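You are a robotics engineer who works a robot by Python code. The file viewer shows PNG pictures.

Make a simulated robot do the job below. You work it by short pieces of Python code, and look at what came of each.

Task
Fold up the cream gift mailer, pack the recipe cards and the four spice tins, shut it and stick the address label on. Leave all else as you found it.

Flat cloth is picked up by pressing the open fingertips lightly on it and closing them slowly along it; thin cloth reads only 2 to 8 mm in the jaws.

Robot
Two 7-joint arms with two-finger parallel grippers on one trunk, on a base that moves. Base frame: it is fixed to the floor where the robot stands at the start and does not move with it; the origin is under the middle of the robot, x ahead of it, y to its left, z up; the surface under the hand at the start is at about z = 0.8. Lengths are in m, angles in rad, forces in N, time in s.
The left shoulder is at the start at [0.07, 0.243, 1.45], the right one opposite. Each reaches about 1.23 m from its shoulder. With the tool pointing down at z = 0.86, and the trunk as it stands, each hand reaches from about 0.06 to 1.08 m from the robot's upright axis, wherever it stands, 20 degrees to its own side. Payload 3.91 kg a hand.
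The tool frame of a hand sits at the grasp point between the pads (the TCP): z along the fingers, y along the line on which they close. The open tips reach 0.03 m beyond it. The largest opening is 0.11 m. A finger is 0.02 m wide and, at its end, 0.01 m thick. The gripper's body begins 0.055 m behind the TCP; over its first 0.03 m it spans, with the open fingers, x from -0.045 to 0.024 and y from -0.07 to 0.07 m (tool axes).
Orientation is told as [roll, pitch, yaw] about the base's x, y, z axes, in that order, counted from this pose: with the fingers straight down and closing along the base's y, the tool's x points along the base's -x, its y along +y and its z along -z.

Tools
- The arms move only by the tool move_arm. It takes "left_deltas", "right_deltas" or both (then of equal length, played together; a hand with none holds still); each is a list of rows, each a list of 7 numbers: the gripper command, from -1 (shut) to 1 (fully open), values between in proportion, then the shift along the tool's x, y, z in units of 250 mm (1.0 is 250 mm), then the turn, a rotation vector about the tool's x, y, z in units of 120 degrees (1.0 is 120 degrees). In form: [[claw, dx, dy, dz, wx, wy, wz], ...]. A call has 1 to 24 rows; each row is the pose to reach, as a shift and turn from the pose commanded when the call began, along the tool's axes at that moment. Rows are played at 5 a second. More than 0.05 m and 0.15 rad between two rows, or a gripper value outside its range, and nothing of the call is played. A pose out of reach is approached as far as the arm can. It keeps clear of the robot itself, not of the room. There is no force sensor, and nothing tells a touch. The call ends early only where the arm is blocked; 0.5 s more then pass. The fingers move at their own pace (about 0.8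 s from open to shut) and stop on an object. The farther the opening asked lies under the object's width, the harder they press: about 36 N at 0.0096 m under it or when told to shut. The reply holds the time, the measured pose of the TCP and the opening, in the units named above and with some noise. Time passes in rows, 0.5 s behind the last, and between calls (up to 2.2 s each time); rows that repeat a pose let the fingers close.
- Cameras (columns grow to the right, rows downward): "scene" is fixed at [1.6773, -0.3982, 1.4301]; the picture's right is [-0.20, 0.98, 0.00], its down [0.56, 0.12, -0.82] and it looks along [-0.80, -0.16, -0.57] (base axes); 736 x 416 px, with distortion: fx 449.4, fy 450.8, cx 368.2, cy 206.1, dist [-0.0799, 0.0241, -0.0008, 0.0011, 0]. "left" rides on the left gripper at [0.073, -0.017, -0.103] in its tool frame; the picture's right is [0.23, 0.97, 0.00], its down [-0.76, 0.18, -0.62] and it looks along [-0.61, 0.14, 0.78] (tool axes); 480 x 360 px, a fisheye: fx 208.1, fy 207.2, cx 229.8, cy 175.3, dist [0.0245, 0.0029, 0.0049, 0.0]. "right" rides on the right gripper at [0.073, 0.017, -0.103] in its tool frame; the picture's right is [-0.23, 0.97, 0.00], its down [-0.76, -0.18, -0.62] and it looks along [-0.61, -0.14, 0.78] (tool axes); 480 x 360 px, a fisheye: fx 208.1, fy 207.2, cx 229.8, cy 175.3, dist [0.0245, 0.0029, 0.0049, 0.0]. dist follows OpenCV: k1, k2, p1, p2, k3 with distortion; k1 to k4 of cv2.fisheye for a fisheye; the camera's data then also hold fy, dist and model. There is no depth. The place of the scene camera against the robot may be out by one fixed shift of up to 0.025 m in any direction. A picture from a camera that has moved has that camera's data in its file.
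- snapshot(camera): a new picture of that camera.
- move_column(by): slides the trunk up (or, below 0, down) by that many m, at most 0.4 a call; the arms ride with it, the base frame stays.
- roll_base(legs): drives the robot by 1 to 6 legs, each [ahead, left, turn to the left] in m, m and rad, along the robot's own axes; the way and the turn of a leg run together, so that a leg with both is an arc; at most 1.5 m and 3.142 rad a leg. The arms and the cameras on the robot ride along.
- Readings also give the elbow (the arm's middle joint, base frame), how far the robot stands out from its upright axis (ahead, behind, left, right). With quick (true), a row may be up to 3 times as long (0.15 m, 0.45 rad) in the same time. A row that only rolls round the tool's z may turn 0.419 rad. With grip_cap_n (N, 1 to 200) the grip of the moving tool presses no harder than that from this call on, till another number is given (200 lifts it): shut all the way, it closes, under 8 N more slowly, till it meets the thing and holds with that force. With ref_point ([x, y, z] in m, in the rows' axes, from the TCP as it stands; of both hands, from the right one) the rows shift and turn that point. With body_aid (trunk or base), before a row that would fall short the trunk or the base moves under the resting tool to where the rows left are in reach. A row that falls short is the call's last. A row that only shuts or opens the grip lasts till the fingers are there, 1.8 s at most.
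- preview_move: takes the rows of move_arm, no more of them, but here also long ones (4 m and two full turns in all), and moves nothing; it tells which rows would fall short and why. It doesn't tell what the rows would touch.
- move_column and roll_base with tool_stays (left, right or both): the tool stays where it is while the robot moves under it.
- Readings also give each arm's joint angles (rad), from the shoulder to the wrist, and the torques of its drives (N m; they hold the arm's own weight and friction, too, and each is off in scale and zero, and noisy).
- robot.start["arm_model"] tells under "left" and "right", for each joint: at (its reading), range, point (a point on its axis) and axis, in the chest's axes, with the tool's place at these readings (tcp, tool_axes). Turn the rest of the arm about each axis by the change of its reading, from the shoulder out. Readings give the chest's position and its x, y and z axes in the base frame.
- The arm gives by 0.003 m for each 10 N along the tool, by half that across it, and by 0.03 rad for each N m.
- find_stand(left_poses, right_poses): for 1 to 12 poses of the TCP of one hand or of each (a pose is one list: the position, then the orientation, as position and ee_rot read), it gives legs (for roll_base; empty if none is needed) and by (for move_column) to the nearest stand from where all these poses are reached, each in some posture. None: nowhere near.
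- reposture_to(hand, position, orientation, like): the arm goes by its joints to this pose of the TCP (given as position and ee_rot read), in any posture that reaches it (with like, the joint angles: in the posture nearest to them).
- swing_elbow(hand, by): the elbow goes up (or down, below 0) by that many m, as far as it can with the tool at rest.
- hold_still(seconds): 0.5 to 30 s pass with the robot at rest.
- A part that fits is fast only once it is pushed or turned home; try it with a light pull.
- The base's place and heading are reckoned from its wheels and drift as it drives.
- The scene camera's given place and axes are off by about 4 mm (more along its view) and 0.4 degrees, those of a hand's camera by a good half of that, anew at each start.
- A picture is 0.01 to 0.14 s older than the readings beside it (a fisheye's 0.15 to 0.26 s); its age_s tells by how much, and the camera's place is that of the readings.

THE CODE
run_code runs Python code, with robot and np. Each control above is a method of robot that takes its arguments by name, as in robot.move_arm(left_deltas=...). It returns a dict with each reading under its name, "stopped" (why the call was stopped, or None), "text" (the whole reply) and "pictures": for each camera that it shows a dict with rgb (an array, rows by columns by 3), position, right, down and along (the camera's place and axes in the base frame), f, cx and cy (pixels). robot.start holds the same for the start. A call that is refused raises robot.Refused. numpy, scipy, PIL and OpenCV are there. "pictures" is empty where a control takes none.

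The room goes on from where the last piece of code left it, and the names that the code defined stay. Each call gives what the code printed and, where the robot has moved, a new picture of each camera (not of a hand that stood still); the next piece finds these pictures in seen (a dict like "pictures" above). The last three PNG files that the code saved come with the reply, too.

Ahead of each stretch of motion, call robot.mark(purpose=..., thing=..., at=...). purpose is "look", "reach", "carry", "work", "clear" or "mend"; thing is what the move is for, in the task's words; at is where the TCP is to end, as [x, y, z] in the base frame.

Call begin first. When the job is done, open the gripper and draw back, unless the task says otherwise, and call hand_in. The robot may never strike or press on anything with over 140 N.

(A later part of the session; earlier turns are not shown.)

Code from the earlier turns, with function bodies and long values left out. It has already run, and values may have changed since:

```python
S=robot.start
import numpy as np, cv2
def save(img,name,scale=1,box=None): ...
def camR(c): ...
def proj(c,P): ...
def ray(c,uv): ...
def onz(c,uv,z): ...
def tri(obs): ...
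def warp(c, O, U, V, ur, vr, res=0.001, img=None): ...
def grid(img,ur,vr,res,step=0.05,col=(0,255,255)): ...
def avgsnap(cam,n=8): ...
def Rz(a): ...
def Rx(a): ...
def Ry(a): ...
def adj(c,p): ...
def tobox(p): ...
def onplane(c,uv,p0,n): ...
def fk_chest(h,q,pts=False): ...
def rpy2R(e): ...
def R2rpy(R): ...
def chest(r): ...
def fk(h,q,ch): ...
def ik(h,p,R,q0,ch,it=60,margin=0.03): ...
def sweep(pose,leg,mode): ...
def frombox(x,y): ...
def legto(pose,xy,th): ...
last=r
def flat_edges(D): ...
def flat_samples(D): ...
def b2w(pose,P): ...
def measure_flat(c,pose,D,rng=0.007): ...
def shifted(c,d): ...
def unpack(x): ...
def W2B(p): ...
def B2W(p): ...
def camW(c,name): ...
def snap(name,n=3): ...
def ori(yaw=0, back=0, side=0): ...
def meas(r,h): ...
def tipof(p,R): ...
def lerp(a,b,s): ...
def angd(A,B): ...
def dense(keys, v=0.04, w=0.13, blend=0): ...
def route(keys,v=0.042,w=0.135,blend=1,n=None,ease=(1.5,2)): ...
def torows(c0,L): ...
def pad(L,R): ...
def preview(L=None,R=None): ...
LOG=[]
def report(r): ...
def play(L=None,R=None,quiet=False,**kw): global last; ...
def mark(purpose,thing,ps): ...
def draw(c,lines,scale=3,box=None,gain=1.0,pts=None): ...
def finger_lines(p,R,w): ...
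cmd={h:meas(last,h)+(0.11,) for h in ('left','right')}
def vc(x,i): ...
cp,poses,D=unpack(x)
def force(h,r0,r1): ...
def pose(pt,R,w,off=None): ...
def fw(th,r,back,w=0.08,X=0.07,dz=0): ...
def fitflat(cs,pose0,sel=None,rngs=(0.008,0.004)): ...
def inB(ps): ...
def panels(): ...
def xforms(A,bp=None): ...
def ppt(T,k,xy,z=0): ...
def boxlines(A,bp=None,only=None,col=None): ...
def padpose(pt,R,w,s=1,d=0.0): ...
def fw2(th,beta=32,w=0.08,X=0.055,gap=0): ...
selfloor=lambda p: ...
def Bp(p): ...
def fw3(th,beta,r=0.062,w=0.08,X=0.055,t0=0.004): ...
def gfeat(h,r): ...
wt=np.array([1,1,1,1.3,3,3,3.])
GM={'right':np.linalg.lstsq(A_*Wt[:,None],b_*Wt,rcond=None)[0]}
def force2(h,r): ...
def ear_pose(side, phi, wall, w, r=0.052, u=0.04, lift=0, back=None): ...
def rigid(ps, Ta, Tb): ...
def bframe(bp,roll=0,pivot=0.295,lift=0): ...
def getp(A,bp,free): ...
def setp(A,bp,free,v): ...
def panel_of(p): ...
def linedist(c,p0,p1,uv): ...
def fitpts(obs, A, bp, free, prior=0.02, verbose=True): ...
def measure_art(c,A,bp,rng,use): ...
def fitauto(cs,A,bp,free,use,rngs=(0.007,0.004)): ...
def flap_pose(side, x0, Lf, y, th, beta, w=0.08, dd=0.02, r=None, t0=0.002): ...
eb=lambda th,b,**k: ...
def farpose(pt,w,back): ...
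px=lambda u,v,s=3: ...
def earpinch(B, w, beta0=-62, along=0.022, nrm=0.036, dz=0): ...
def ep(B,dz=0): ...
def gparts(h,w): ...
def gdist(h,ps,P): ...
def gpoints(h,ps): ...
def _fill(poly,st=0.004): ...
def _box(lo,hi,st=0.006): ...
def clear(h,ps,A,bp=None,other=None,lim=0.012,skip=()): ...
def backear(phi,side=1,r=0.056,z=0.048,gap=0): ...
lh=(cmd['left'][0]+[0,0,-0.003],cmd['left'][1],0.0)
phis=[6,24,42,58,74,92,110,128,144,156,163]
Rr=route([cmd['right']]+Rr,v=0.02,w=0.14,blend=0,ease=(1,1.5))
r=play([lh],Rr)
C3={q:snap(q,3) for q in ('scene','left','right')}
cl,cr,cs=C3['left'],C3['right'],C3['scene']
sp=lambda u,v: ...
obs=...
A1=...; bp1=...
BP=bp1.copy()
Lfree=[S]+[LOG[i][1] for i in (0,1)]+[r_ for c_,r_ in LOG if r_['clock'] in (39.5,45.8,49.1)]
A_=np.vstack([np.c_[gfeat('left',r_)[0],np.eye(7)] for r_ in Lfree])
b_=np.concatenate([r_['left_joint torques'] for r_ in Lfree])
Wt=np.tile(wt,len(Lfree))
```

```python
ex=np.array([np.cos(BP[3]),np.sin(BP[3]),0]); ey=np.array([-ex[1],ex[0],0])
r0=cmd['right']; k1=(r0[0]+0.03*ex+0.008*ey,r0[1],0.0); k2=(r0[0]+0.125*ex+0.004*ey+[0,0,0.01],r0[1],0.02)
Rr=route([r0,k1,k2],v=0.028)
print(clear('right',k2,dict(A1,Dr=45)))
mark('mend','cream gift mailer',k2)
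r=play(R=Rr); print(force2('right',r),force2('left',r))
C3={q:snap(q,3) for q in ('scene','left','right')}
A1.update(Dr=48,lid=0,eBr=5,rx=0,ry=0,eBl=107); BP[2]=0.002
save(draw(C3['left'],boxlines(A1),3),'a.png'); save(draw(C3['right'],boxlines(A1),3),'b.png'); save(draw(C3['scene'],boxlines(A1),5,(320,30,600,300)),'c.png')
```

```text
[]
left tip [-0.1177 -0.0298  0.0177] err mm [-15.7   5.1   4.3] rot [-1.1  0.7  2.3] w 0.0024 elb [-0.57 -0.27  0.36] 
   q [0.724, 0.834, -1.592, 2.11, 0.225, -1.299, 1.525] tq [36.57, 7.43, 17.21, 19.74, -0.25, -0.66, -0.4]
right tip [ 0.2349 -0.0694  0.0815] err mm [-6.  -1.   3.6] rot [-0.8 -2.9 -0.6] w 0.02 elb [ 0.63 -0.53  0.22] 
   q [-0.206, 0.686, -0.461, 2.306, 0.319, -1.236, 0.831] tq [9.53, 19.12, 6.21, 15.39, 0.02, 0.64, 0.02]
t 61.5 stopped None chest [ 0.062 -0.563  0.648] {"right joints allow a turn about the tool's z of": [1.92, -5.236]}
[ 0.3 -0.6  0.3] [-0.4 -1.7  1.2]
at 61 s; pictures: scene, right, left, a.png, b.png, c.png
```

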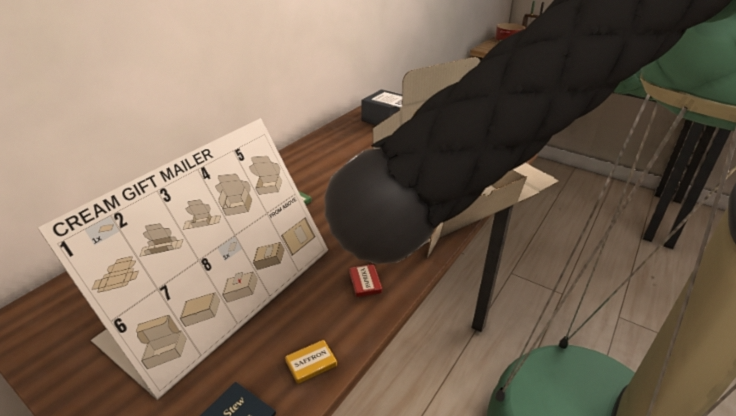

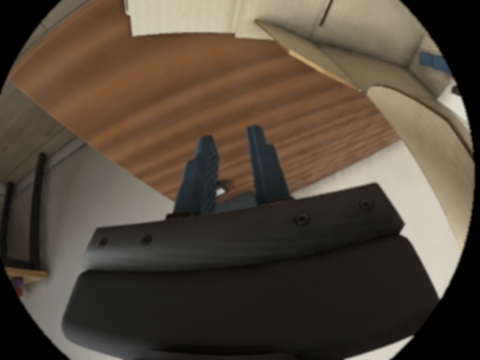

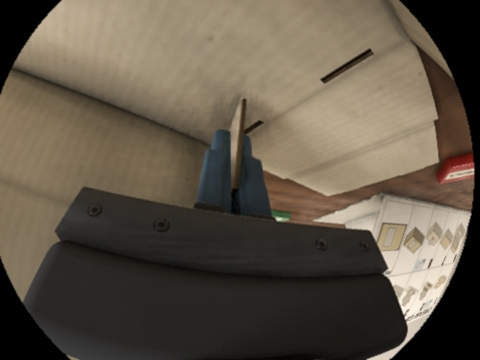

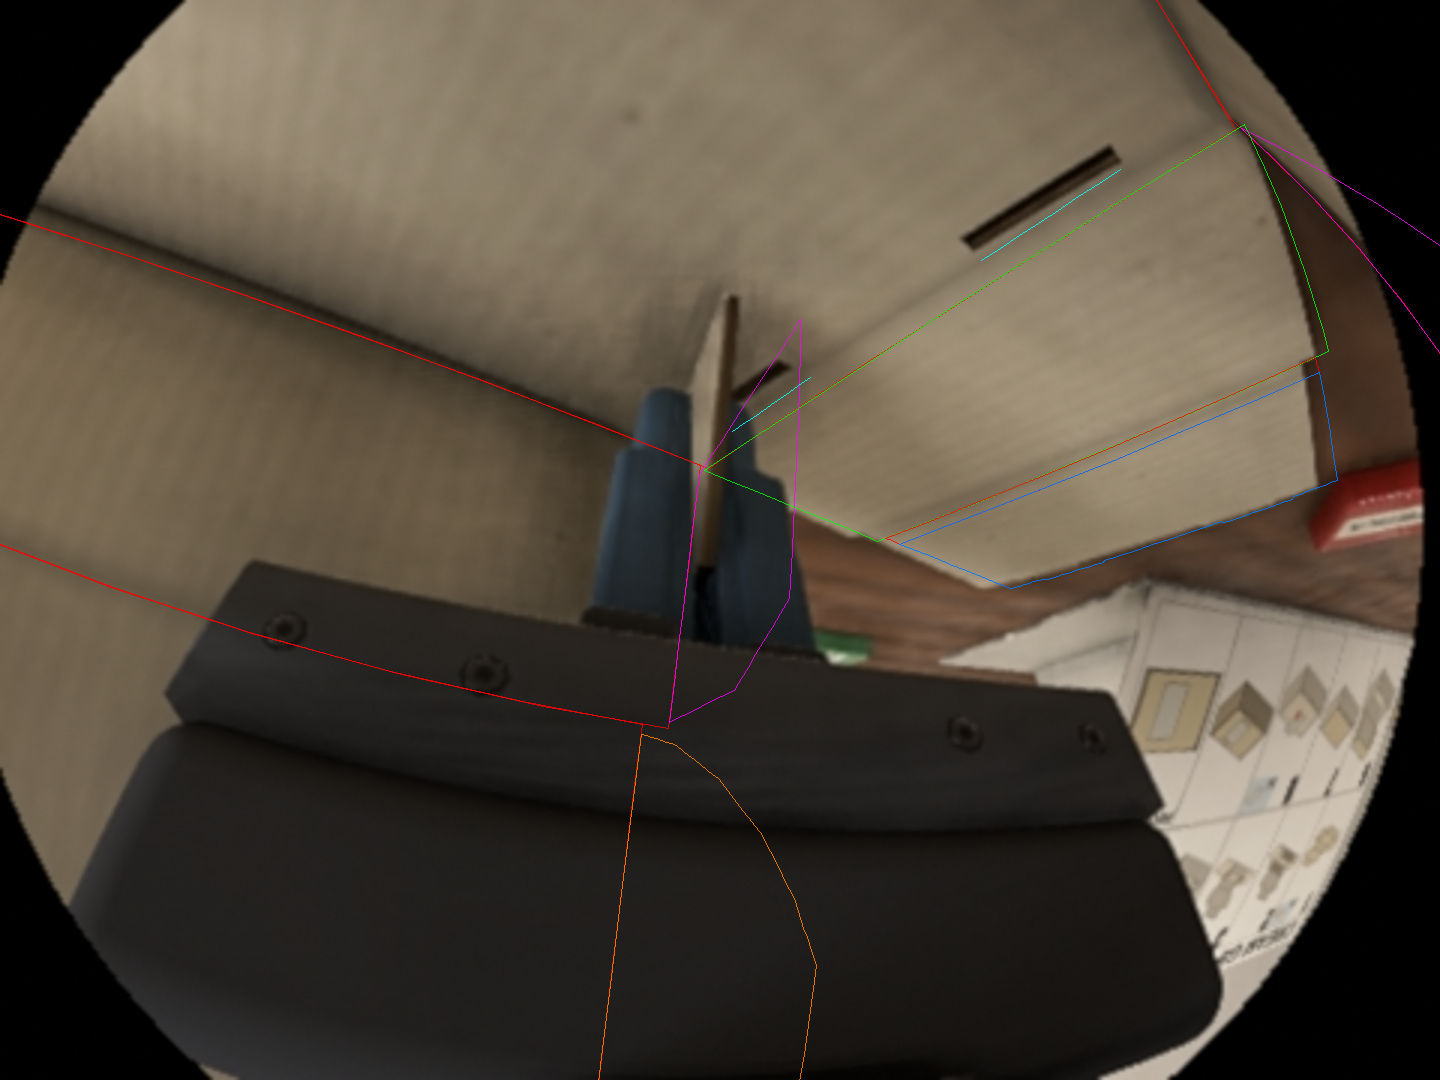

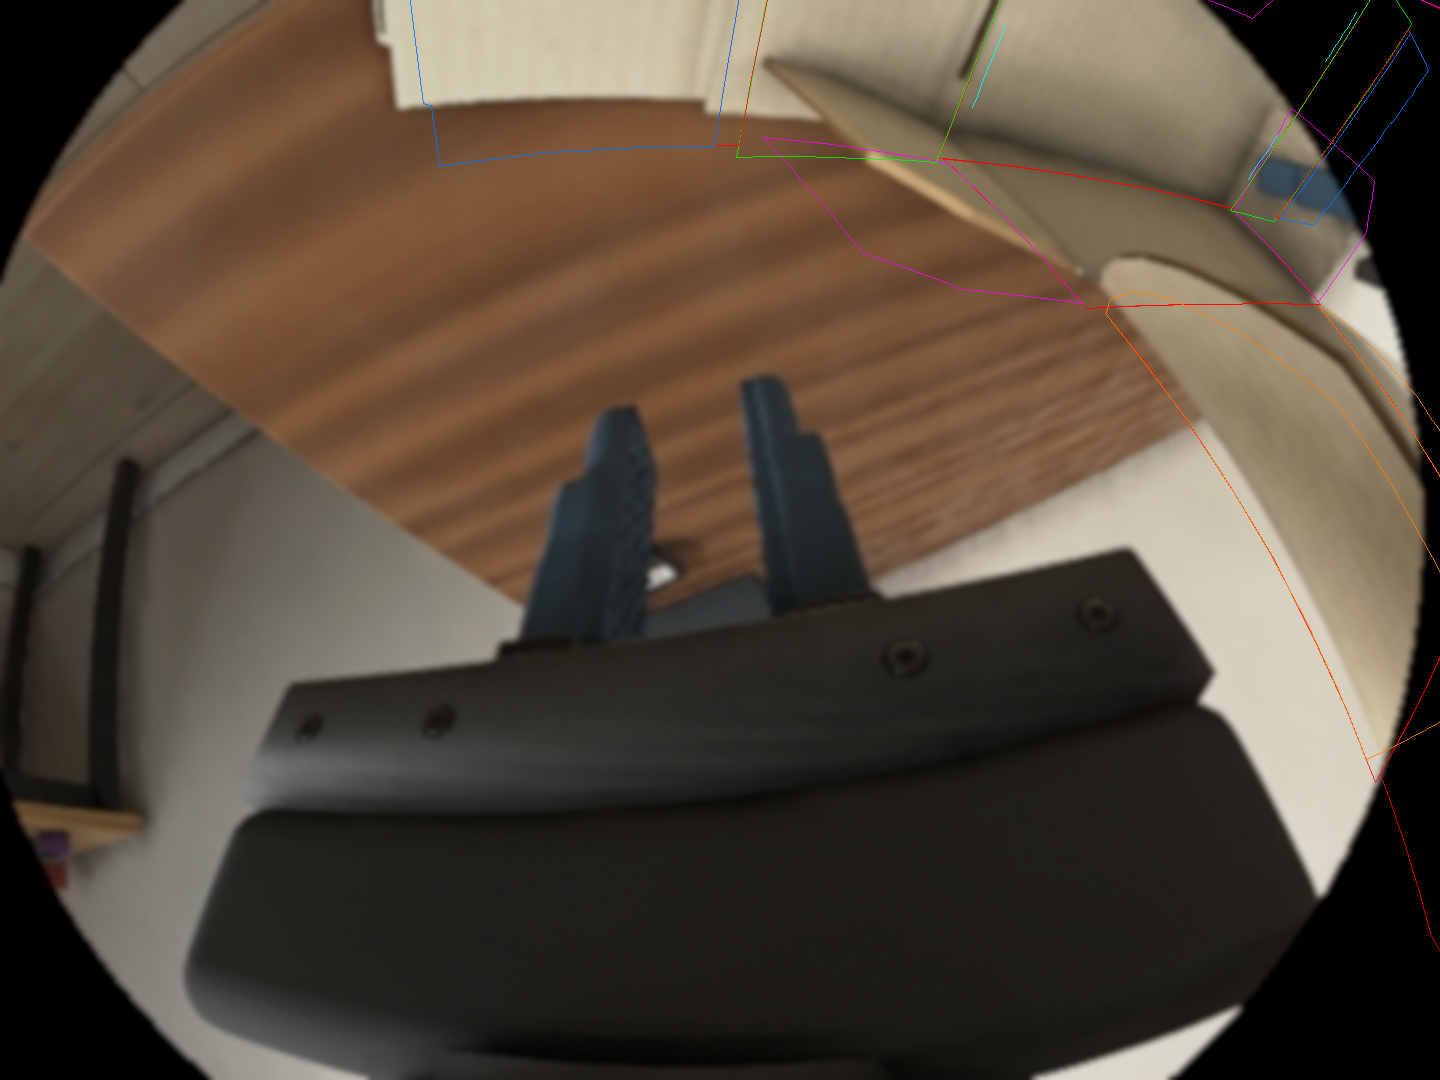

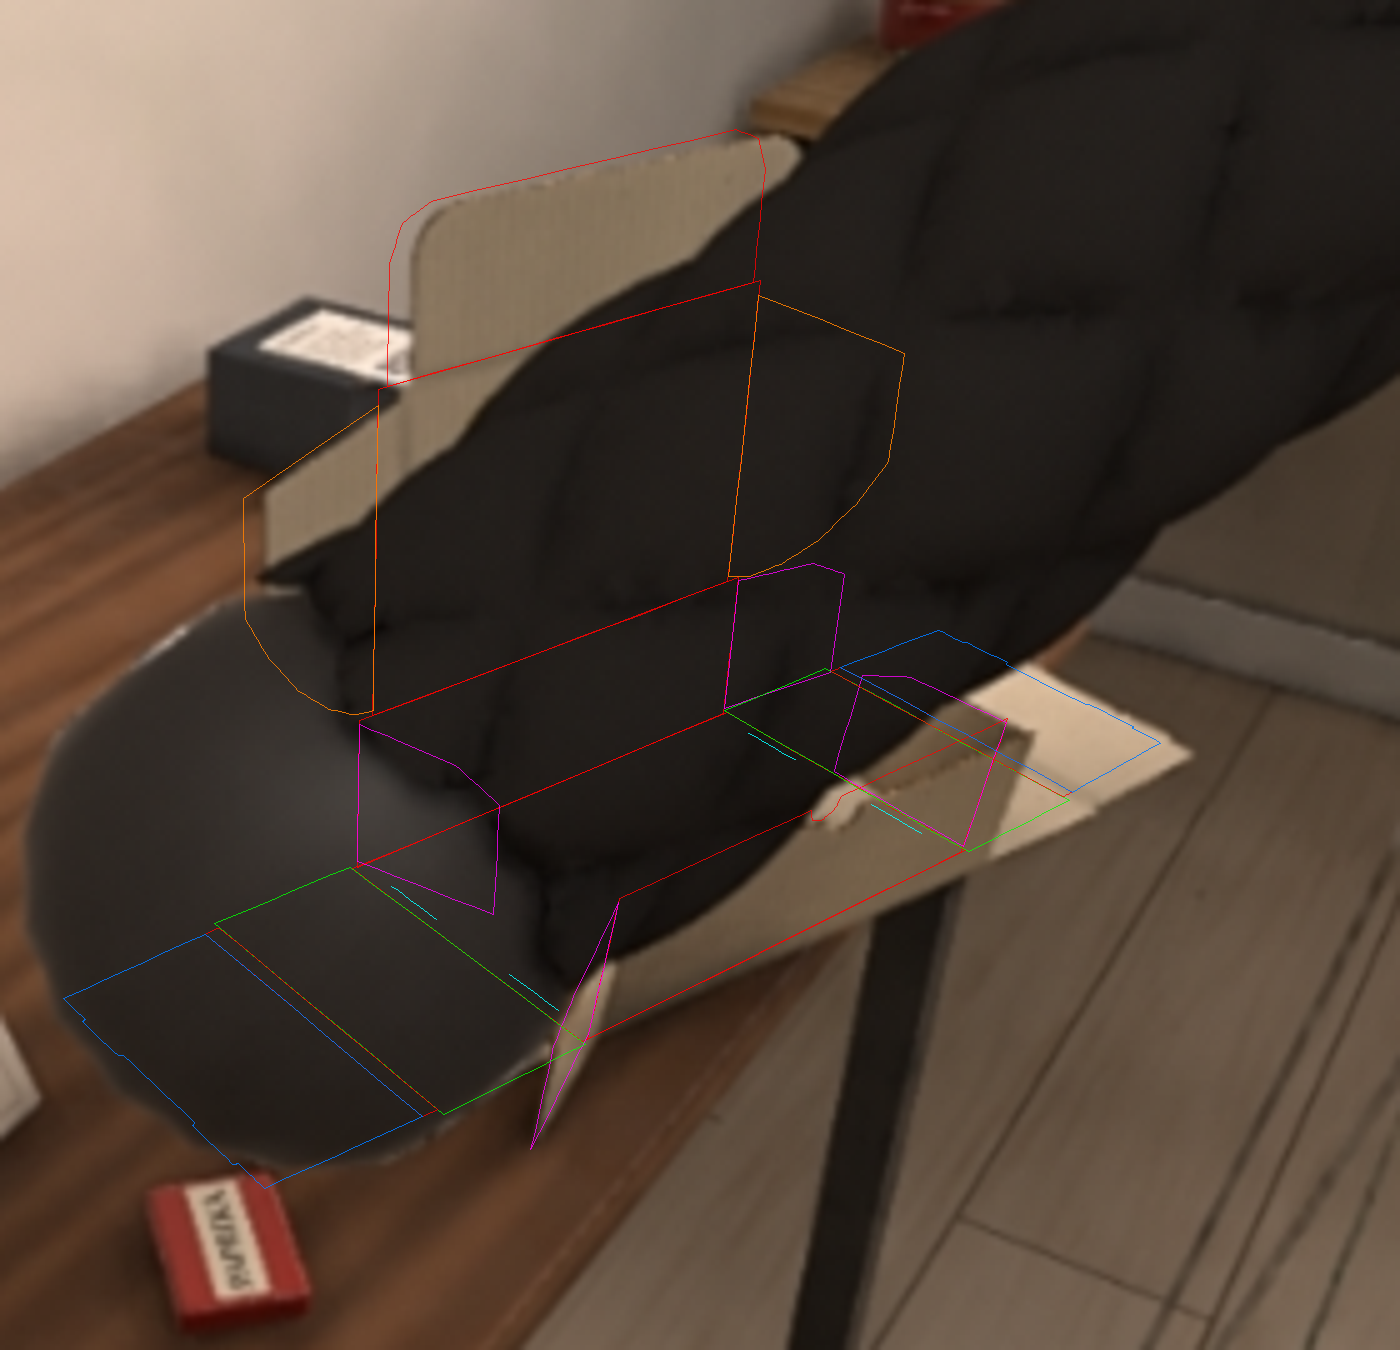

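```python
cmd['right']=meas(last,'right')+(0.02,); cmd['left']=meas(last,'left')+(0.0,)
cl,cr,cs=C3['left'],C3['right'],C3['scene']
obs=[(cl,'floor',(-0.1216,-0.059),px(1115,153)),(cl,'floor',(-0.1216,-0.026),px(968,243)),(cl,'floor',(-0.1216,0.026),px(786,367)),(cl,'Il',(-0.2953,0.076),px(982,587)),(cl,'Sl',(-0.208,0.0832),px(850,537)),
 (cl,'floor',((0,0.0813),(0.1,0.0813)),px(100,228)),(cl,'B',((0,0.162),(0.1,0.162)),px(60,545)),
 (cr,'floor',(0.1216,0.059),px(963,78)),(cr,'Sr',(0.208,0.0832),px(706,112)),(cr,'Ir',(0.2953,0.076),px(399,108)),(cr,'eBr',(0.2024,0.0845),px(766,62)),(cr,'eBr',(0.2024,0.144),px(870,158)),(cr,'eBr',(0.178,0.1565),px(968,213)),
 (cs,'Ir',(0.2953,-0.076),sp(1193,755)),(cs,'F',(0.1251,-0.162),sp(1033,735)),(cs,'F',(0.1251,-0.0813),sp(990,858)),(cs,'lid',(-0.117,0.3212),sp(403,390)),(cs,'Dl',(-0.189,0.29),sp(266,497)),(cs,'T',((-0.05,0.3972),(0.05,0.3972)),sp(580,180)),
 (cr,'Dr',(0.189,0.234),px(1343,362)),(cr,'Dr',((0.189,0.234),(0.189,0.29)),px(1410,460))]
A1,bp1=fitpts(obs,A1,BP,['x','y','z','w','ry','rx','B','lid','eBr','Dr','F'])
BP=bp1.copy(); A1['eBl']=90-np.degrees(BP[3])+np.degrees(np.arctan2(cmd['left'][1][1,1],cmd['left'][1][0,1]))%360-180
print(A1['eBl'],ppt(xforms(A1),'B',[(-0.1251,0.0813),(0.1251,0.0813)]))
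save(np.hstack([draw(C3[k],boxlines(A1),1.6) for k in ('left','right')]),'b.png')
```

```text
res [-1.3  1.2 -0.4  1.   1.2 -1.6  1.7 -0.1  1.4 -0.7 -1.1  3.1 -0.1 -0.7  2.3  0.5 -0.7  0.3 -3.6 -1.1 -1.  -0.5  0.3  0.6 -0.4  0.7  0.3 -0.4 -1.8  0.8  0.7
  0.2 -0.  -0.1 -0.2 -0.1  0.8  0.6] [-0.0304 -0.1094  0.001  -0.3421] {'F': 80.5, 'eFr': 98.5, 'eFl': -30, 'eBl': 107, 'B': 89.5, 'eBr': 13.1, 'Dr': 39.9, 'ry': 0.2, 'rx': -0.4, 'lid': 0.8}
112.91321271744368 [[-0.1209  0.0091  0.0009]
 [ 0.1148 -0.0749  0.0001]]
at 61 s; pictures: b.png
```

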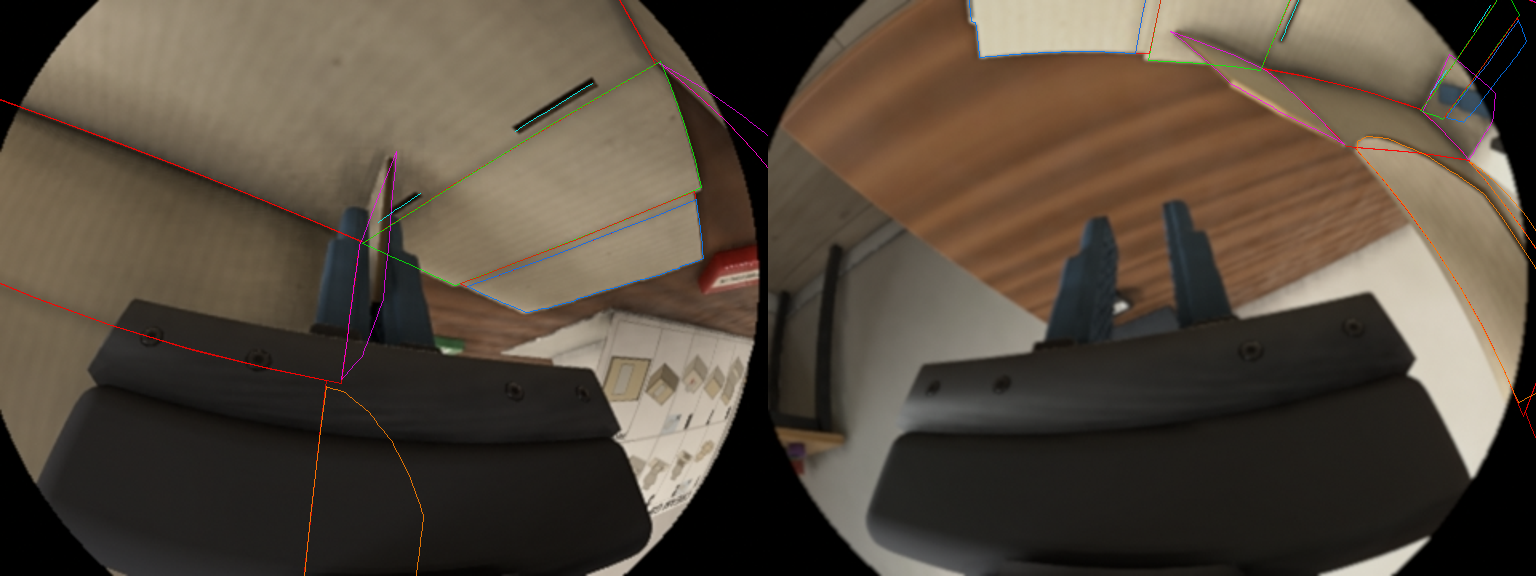

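```python
def onpanel(T,k,xy,u,w,xsign=1,z=-0.001,camdir=None):
    # tool in the panel's plane; u: tip->wrist direction in flat coordinates; camdir: rough flat direction of tool x
    R,t=T[k]; u=np.r_[u,0.]; u/=np.linalg.norm(u); zt=-u; xt=np.array([-u[1],u[0],0]); 
    if xt@np.r_[camdir,0]<0: xt=-xt
    Q=R@np.c_[xt,np.cross(zt,xt),zt]
    return pose(R@np.r_[xy,z]+t,Q,w)
PIV=ppt(xforms(A1),'B',(-0.1251,0.0813))
def bp_at(yaw):
    y=np.radians(yaw); c=PIV-Rz(y)@np.array([-0.1251,0.0813,0]); return np.array([c[0],c[1],0.002,y])
A1.update(rx=0,ry=0); BP=bp_at(np.degrees(BP[3]))
u35=(np.cos(np.radians(35)),np.sin(np.radians(35)))
def dustp(yaw,Dr,w,d=0.030): return onpanel(xforms(dict(A1,Dr=Dr),bp_at(yaw)),'Dr',(0.117+d,0.247+(d-0.03)*0.7),u35,w,camdir=(0,-1))
y0=np.degrees(BP[3])
pre=dustp(y0,40,0.05,d=0.095); k=dustp(y0,40,0.04); kc=dustp(y0,40,0.0)
mid=lerp(cmd['right'],pre,0.5); mid=(mid[0]+[0.02,-0.01,0.0],mid[1],mid[2])
Rr=route([cmd['right'],mid,pre,k],v=0.035,blend=0.8)
for p in Rr: print(tipof(*p[:2]).round(3),clear('right',p,A1,other=cmd['left']))
tw=[dustp(y0+(-10-y0)*s,40-68*s,0.0) for s in np.linspace(0,1,11)]
preview(R=Rr+tw)
```

```text
[ 0.232 -0.076  0.09 ] []
[ 0.226 -0.094  0.113] []
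[ 0.218 -0.114  0.139] []
[ 0.2   -0.129  0.165] []
[ 0.177 -0.142  0.19 ] []
[ 0.153 -0.146  0.207] []
[ 0.138 -0.122  0.188] []
[ 0.127 -0.103  0.173] []
[ 0.123 -0.097  0.168] []
right hand would fall short: row 5, 6 (row 5: joint 4 at its end (1 is at the shoulder); short by 0.031 m and 0.122 rad; another posture of the arm reaches the last pose; with body_aid the robot looks for a place from which the rows are in reach)
at 61 s; pictures: scene
```

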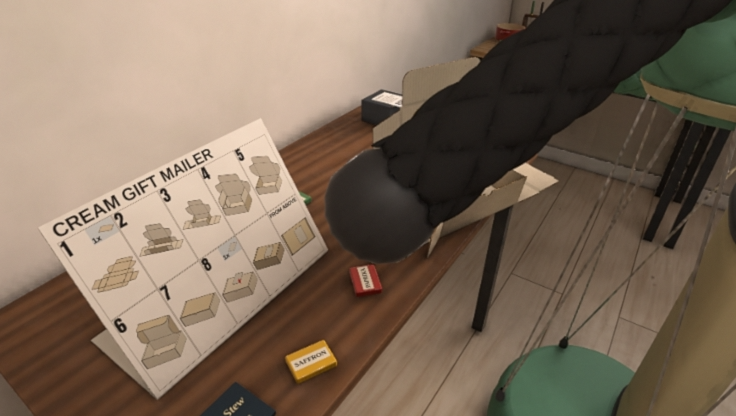

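```python
ua=np.radians(15); u35=(np.cos(ua),np.sin(ua))
def dustp(yaw,Dr,w,d=0.030): return onpanel(xforms(dict(A1,Dr=Dr),bp_at(yaw)),'Dr',(0.117+d,0.252+(d-0.03)*np.tan(ua)),u35,w,camdir=(0,-1))
pre=dustp(y0,40,0.06,d=0.088); k=dustp(y0,40,0.04); kc=dustp(y0,40,0.0)
mid=lerp(cmd['right'],pre,0.5); mid=(mid[0]+[0.012,-0.008,0.0],mid[1],mid[2])
Rr=route([cmd['right'],mid,pre,k],v=0.035,blend=0.8)
for p in Rr: print(tipof(*p[:2]).round(3),clear('right',p,A1,other=cmd['left']))
tw=[dustp(y0+(-10-y0)*s,40-68*s,0.0) for s in np.linspace(0,1,11)]
preview(R=Rr+tw)
```

```text
[ 0.232 -0.073  0.086] []
[ 0.226 -0.084  0.098] []
[ 0.218 -0.096  0.112] []
[ 0.21  -0.108  0.126] []
[ 0.199 -0.118  0.14 ] []
[ 0.185 -0.127  0.155] ['Dr/tip+ 8']
[ 0.171 -0.135  0.169] ['Dr/tip+ 10']
[ 0.157 -0.143  0.183] []
[ 0.139 -0.124  0.181] []
[ 0.127 -0.104  0.175] []
[ 0.123 -0.097  0.173] []
every row is in reach
at 61 s; pictures: scene
```

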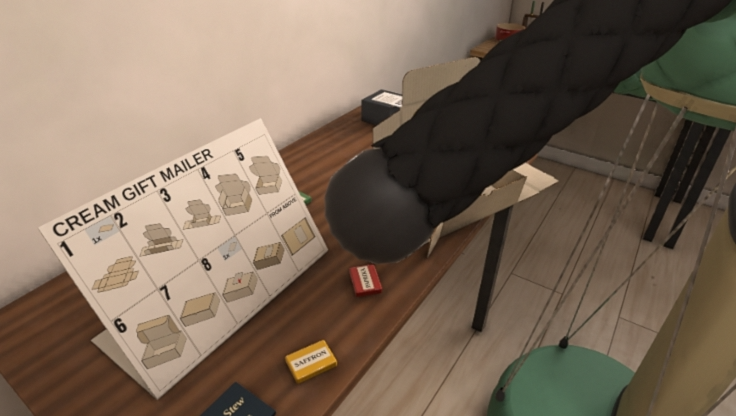

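```python
mark('mend','cream gift mailer dust flap',k)
r=play(R=Rr)
C3={q:snap(q,2) for q in ('right',)}
save(draw(C3['right'],boxlines(A1),3),'b.png')
```

```text
left tip [-0.1183 -0.0294  0.0181] err mm [-0.5  0.4  0.4] rot [-0.  -0.   0.1] w 0.0024 elb [-0.57 -0.27  0.36] 
   q [0.724, 0.834, -1.592, 2.11, 0.225, -1.297, 1.525] tq [37.09, 6.94, 17.09, 19.44, -0.15, -0.7, -0.43]
right tip [ 0.125  -0.0959  0.1736] err mm [1.7 1.3 1. ] rot [-0.1 -0.1  0. ] w 0.0401 elb [ 0.59 -0.63  0.21] 
   q [-0.41, 0.579, -0.539, 2.353, -0.421, -0.466, 0.665] tq [0.42, 12.86, 2.4, 17.64, -0.2, 0.91, 0.07]
t 64.1 stopped None chest [ 0.061 -0.564  0.648] {"right joints allow a turn about the tool's z of": [2.793, -4.712]}
at 64 s; pictures: scene, right, b.png
```

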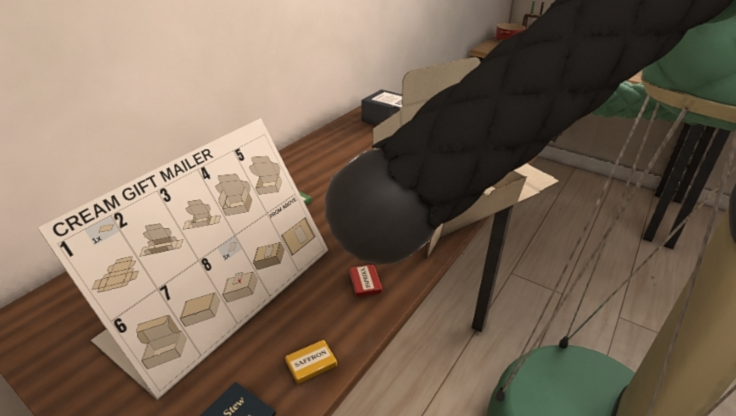

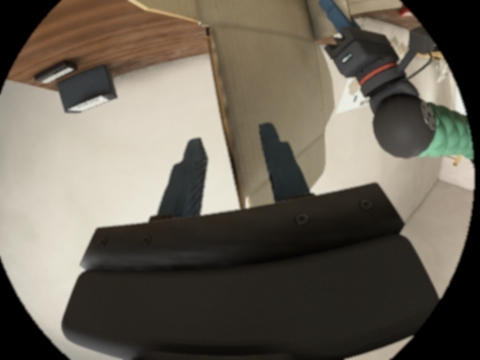

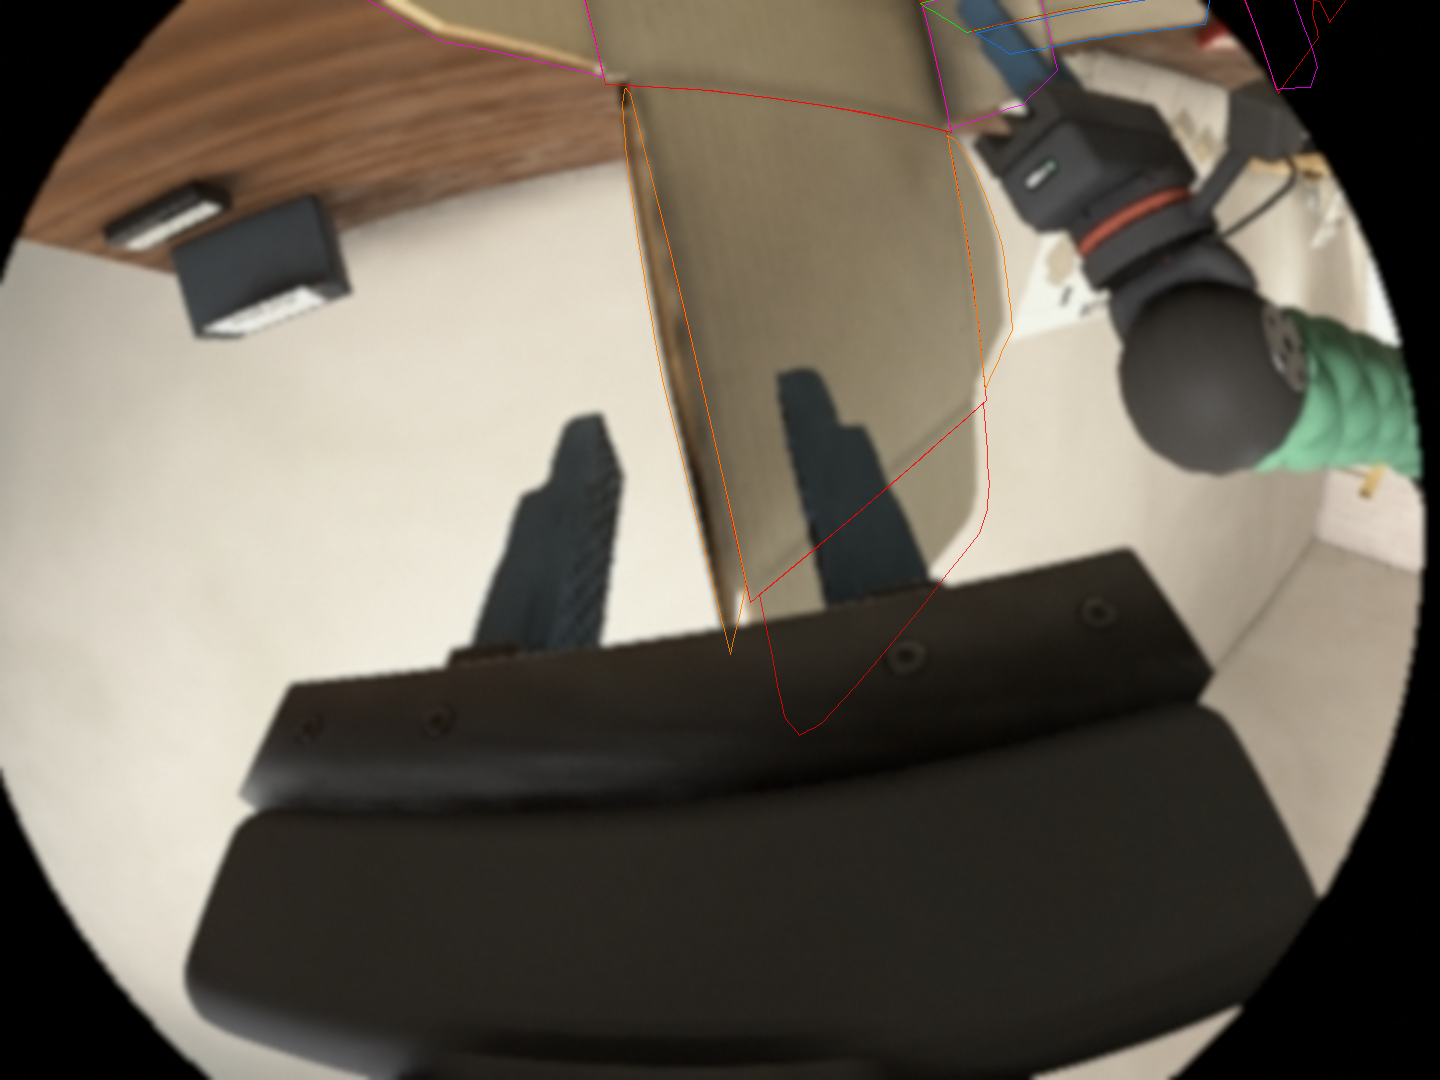

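```python
def rotabout(ps,pt,Q): return (Q@(ps[0]-pt)+pt,Q@ps[1],ps[2])
l0=cmd['left']; rL0=last
Rr=[kc,kc]+route([kc]+[dustp(y0+(-10-y0)*s,40-70*s,0.0) for s in np.linspace(0.1,1,10)],w=0.14,blend=0,ease=(1,1))
n=len(Rr); l1=rotabout(l0,PIV,Rz(np.radians(-8)))
Lr=[l0,l0]+[rotabout(l0,PIV,Rz(np.radians(-8*(i+1)/(n-2)))) for i in range(n-2)]+[(l1[0]+[0,0,-0.005],l1[1],0.0),(l1[0]+[0,0,-0.010],l1[1],0.0)]
mark('mend','cream gift mailer dust flap',Rr[-1])
r=play(Lr,Rr); print(force2('right',r),force2('left',r),force('left',rL0,r))
BP=bp_at(-10); A1.update(Dr=-30,eBl=95)
C3={q:snap(q,2) for q in ('scene','left','right')}
save(draw(C3['left'],boxlines(A1),3),'a.png'); save(draw(C3['right'],boxlines(A1),3),'b.png')
```

```text
left tip [-0.122  -0.0297  0.0175] err mm [ 0.9 -0.6  9.4] rot [ 1.9 -0.6  0.3] w 0.0027 elb [-0.58 -0.28  0.37] 
   q [0.735, 0.871, -1.623, 2.115, 0.183, -1.187, 1.438] tq [24.77, 4.73, 8.35, 13.15, 2.2, -0.11, -0.61]
right tip [ 0.1482 -0.0212  0.1724] err mm [ 2.9  0.4 -0.6] rot [-0.3  0.5 -0. ] w 0.0022 elb [ 0.71 -0.18  0.49] 
   q [1.11, 0.972, -1.836, 1.868, -0.344, 0.787, 1.093] tq [35.07, 10.13, 14.03, 6.05, 0.53, -0.26, 0.04]
t 68.7 stopped None chest [ 0.063 -0.562  0.649] {"left joints allow a turn about the tool's z of": [5.061, -2.967], "right joints allow a turn about the tool's z of": [2.443, -4.712]}
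[ 3.6 -2.3  3.3] [-6.  -2.5 25.2] [-4.6  0.3 23.4]
at 69 s; pictures: scene, right, left, a.png, b.png
```

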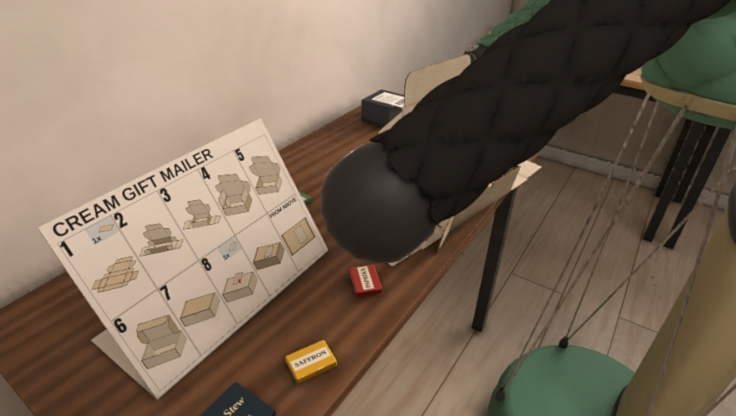

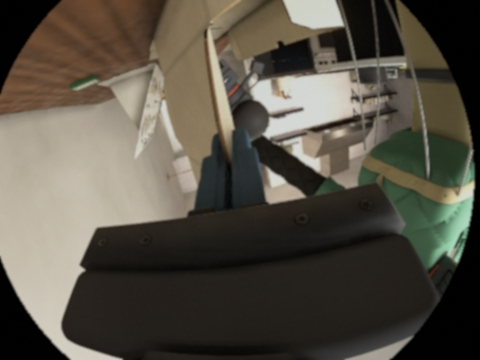

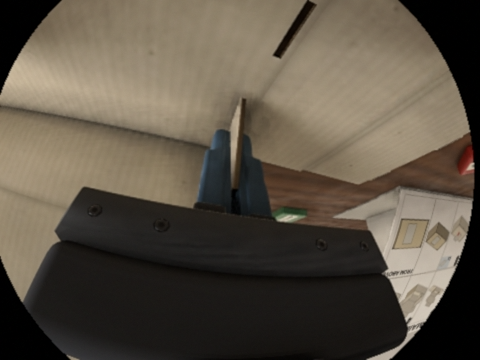

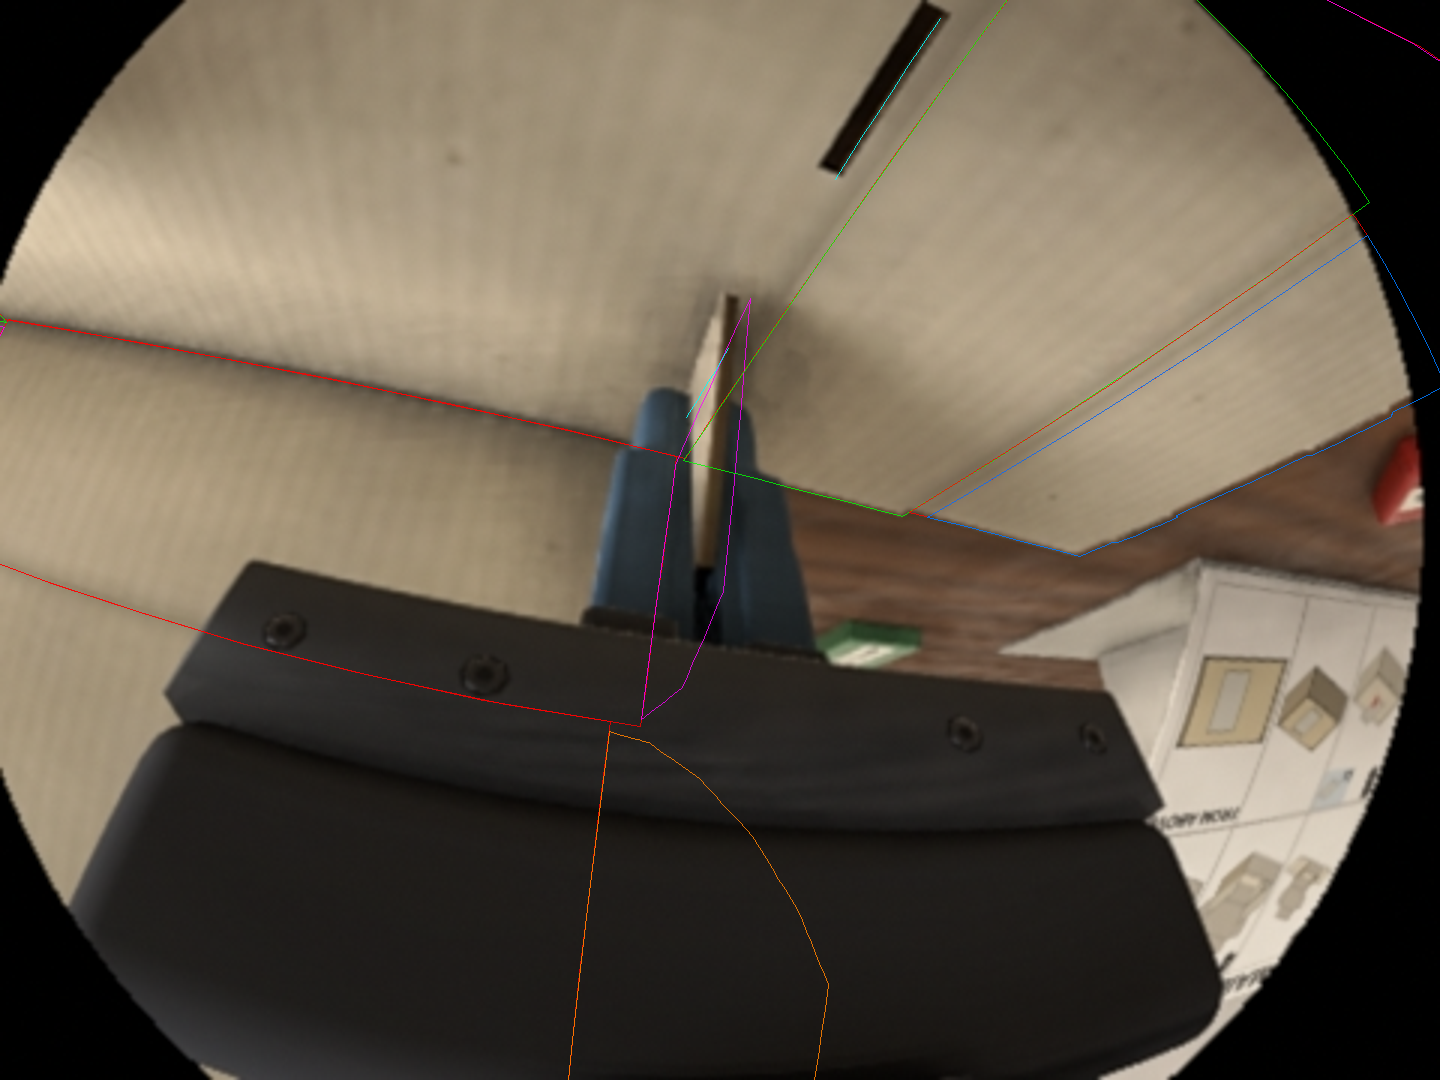

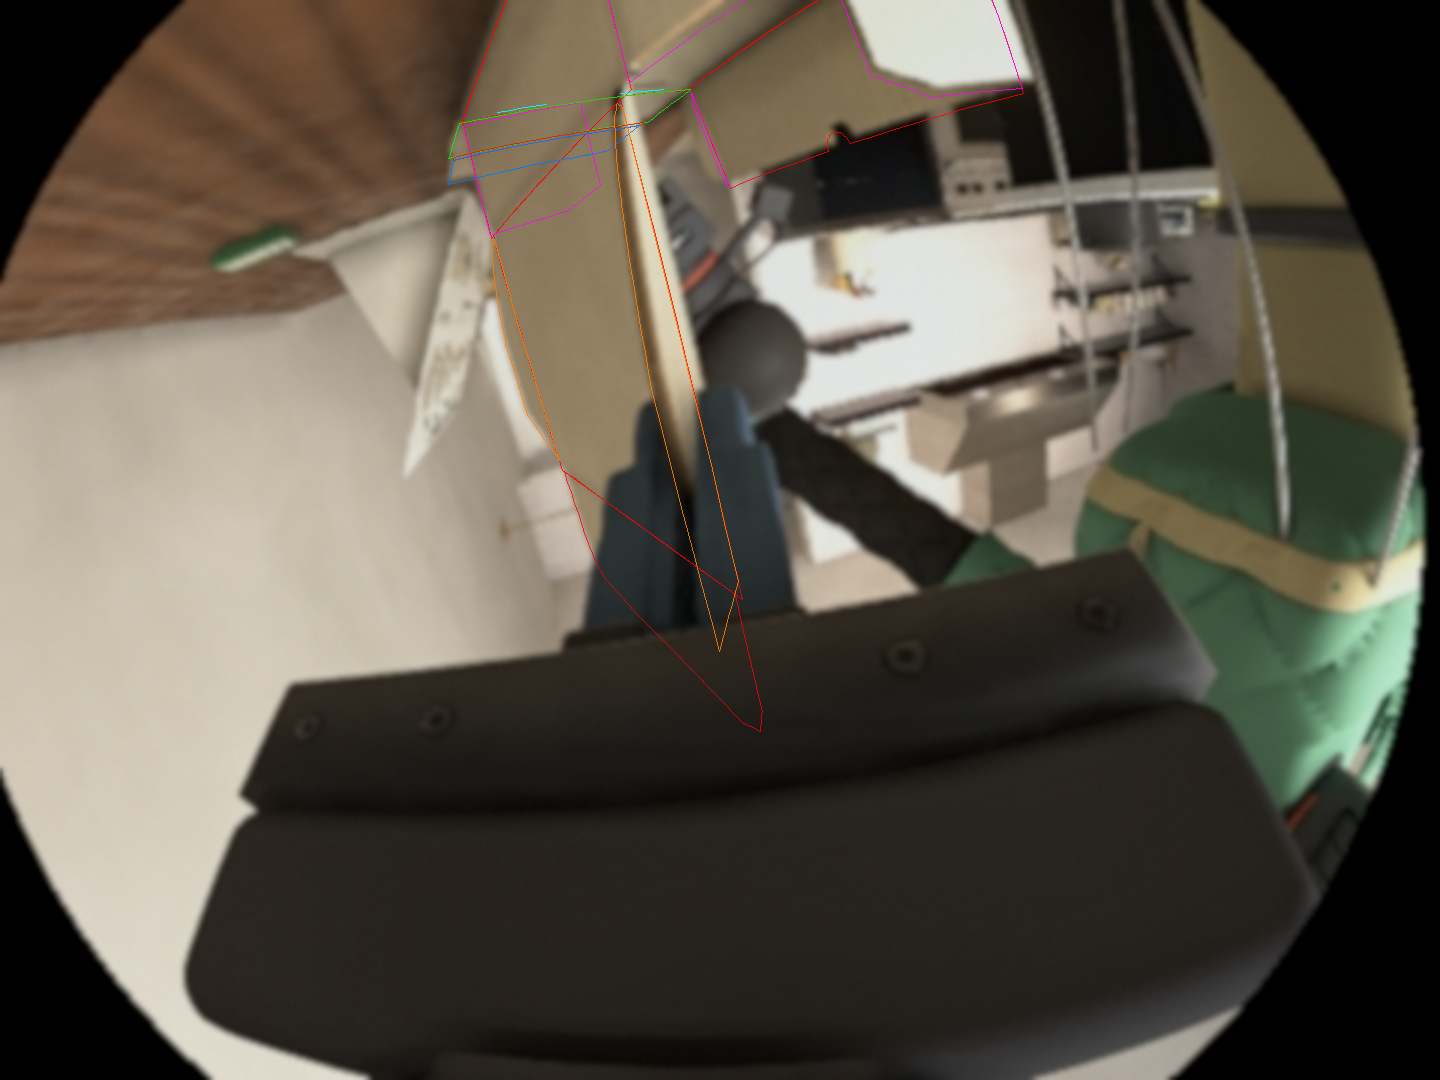

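```python
def backear2(phi,r=0.060,z=0.046,gap=0,w=0.0):
    f=np.radians(phi); d=np.array([np.cos(f),-np.sin(f),0]); m=np.array([np.sin(f),np.cos(f),0])
    ps=np.interp(phi,[0,30,90,130,163],[0,-12,-55,-80,-90]); sg=np.interp(phi,[0,60,110,163],[55,48,38,30])
    R=Rz(np.radians(ps))@ori(90,0,sg); s=0.01*abs(R[:,0]@m)+0.009*abs(R[:,1]@m)+0.0015+gap
    return inB(pose(np.array([D['wx'],D['fy'],z])+r*d+s*m,R,w))
A1.update(Dr=8)
o1=dustp(-10,-12,0.03); o2=dustp(-10,2,0.05,d=0.05); o3=dustp(-10,5,0.04,d=0.10)
o4=inB(pose([0.222,0.098,0.10],ori(90,0,62),0.01)); o5=backear2(2,gap=0.002)
app=route([cmd['right'],o1,o2,o3,o4,o5],v=0.035,blend=0.8)
for p in app: print(tipof(*p[:2]).round(3),clear('right',p,A1,other=cmd['left']))
phis=[14,28,45,60,76,92,108,124,140,152,163]
for f in phis: print(f,clear('right',backear2(f),dict(A1,eBr=f),other=cmd['left']))
preview(R=app+[backear2(f) for f in phis])
```

```text
[ 0.146 -0.023  0.173] ['Dr/tip+ 5']
[ 0.146 -0.026  0.173] ['Dr/tip+ -1']
[ 0.148 -0.03   0.173] ['Dr/tip+ -5']
[ 0.155 -0.035  0.175] ['Dr/fin+ 2']
[ 0.167 -0.041  0.178] []
[ 0.195 -0.051  0.186] []
[ 0.216 -0.052  0.171] []
[ 0.22  -0.044  0.137] []
[ 0.221 -0.036  0.103] []
[ 0.206 -0.035  0.074] []
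[ 0.192 -0.035  0.053] ['eBr/tip+ 12']
[ 0.187 -0.035  0.046] ['eBr/tip+ 11']
14 ['eBr/tip+ -1']
28 ['eBr/tip+ -1']
45 ['eBr/tip+ -1']
60 ['eBr/tip+ -0']
76 ['eBr/tip+ 0']
92 ['eFr/rail 12', 'eBr/tip+ 1']
108 ['eFr/fin+ 2', 'eBr/tip+ 1']
124 ['eFr/fin- 6', 'eBr/tip+ 1']
140 ['eBr/tip+ 2']
152 ['eBr/tip+ 2']
163 ['eBr/tip+ 2']
every row is in reach
at 69 s; pictures: scene
```

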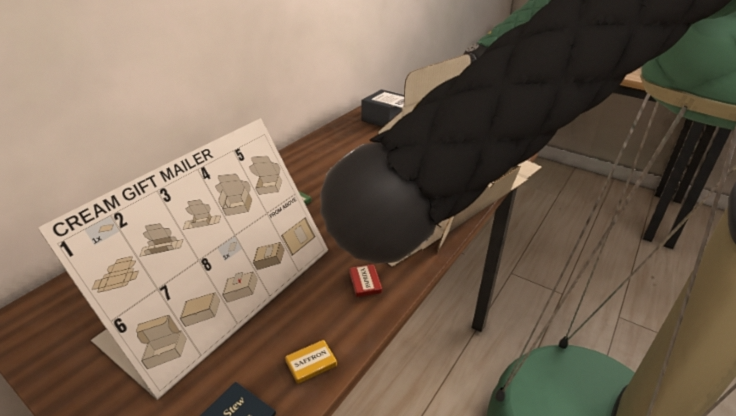

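```python
def backear2(phi,r=0.060,z=0.048,gap=0,w=0.0):
    f=np.radians(phi); d=np.array([np.cos(f),-np.sin(f),0]); m=np.array([np.sin(f),np.cos(f),0])
    ps=np.interp(phi,[0,30,90,130,163],[0,-12,-55,-80,-90]); sg=np.interp(phi,[0,50,90,112,163],[55,48,32,23,28])
    R=Rz(np.radians(ps))@ori(90,0,sg); s=0.01*abs(R[:,0]@m)+0.009*abs(R[:,1]@m)+0.0015+gap
    return inB(pose(np.array([D['wx'],D['fy'],z])+r*d+s*m,R,w))
for f in phis: print(f,clear('right',backear2(f),dict(A1,eBr=f),other=cmd['left']))
o5=backear2(2,gap=0.002)
Rr=route([cmd['right'],o1,o2,o3,o4,o5],v=0.035,blend=0.8)+[backear2(f) for f in (14,28,42)]
mark('work','cream gift mailer ear',Rr[-1])
r=play(R=Rr); print(force2('right',r),force2('left',r))
A1.update(eBr=42)
C3={q:snap(q,2) for q in ('scene','left','right')}
save(np.hstack([draw(C3[k],boxlines(A1),1.6) for k in ('left','right')]),'b.png')
```

```text
14 ['eBr/tip+ -1']
28 ['eBr/tip+ -1']
45 ['eBr/tip+ -0']
60 ['eBr/tip+ 0']
76 ['eBr/tip+ -0']
92 ['eBr/tip+ 0']
108 ['eFr/fin+ 7', 'eBr/tip+ 1']
124 ['eBr/tip+ 0']
140 ['eBr/tip+ 1']
152 ['eBr/tip+ 1']
163 ['eBr/tip+ 1']
Traceback (most recent call last):
  File "code50", line 11, in <module>
    r=play(R=Rr); print(force2('right',r),force2('left',r))
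Refused: row 15 steps farther than a row can; nothing moved
at 69 s; pictures: scene
```

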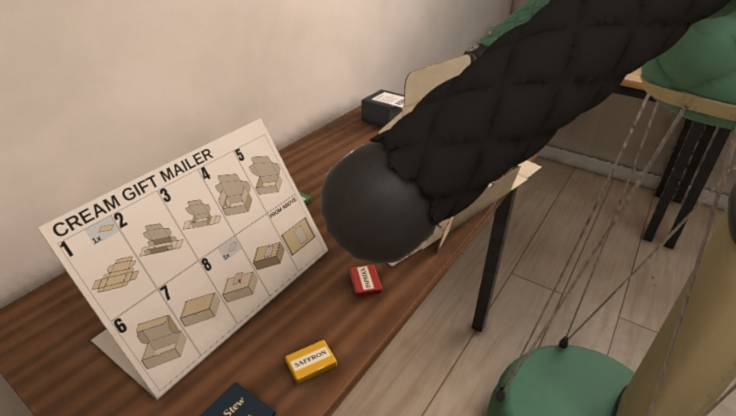

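```python
Rr=route([cmd['right'],o1,o2,o3,o4,o5],v=0.035,blend=0.8)+[backear2(f) for f in (14,26,37,46)]
r=play(R=Rr); print(force2('right',r),force2('left',r))
A1.update(eBr=46)
C3={q:snap(q,2) for q in ('scene','left','right')}
save(np.hstack([draw(C3[k],boxlines(A1),1.6) for k in ('left','right')]),'b.png')
```

```text
left tip [-0.1219 -0.0298  0.017 ] err mm [ 1.1 -0.6  8.9] rot [ 1.6 -0.6  0.3] w 0.0022 elb [-0.58 -0.28  0.37] 
   q [0.737, 0.871, -1.623, 2.115, 0.185, -1.185, 1.436] tq [26.77, 5.33, 9.84, 12.88, 1.94, -0.11, -0.7]
right tip [ 0.1712 -0.0785  0.0499] err mm [ 1.8 -1.3  2. ] rot [-0.2  0.  -0.4] w 0.0 elb [ 0.73 -0.22  0.46] 
   q [0.953, 1.016, -1.979, 2.171, -0.257, -0.494, 1.237] tq [26.47, 13.77, 9.48, 12.51, -0.31, 0.63, 0.04]
t 72.8 stopped None chest [ 0.063 -0.562  0.648] {"right joints allow a turn about the tool's z of": [4.014, -4.887]}
[ 2.  -0.3 -0.1] [-5.4 -4.1 23.9]
at 73 s; pictures: scene, right, b.png
```

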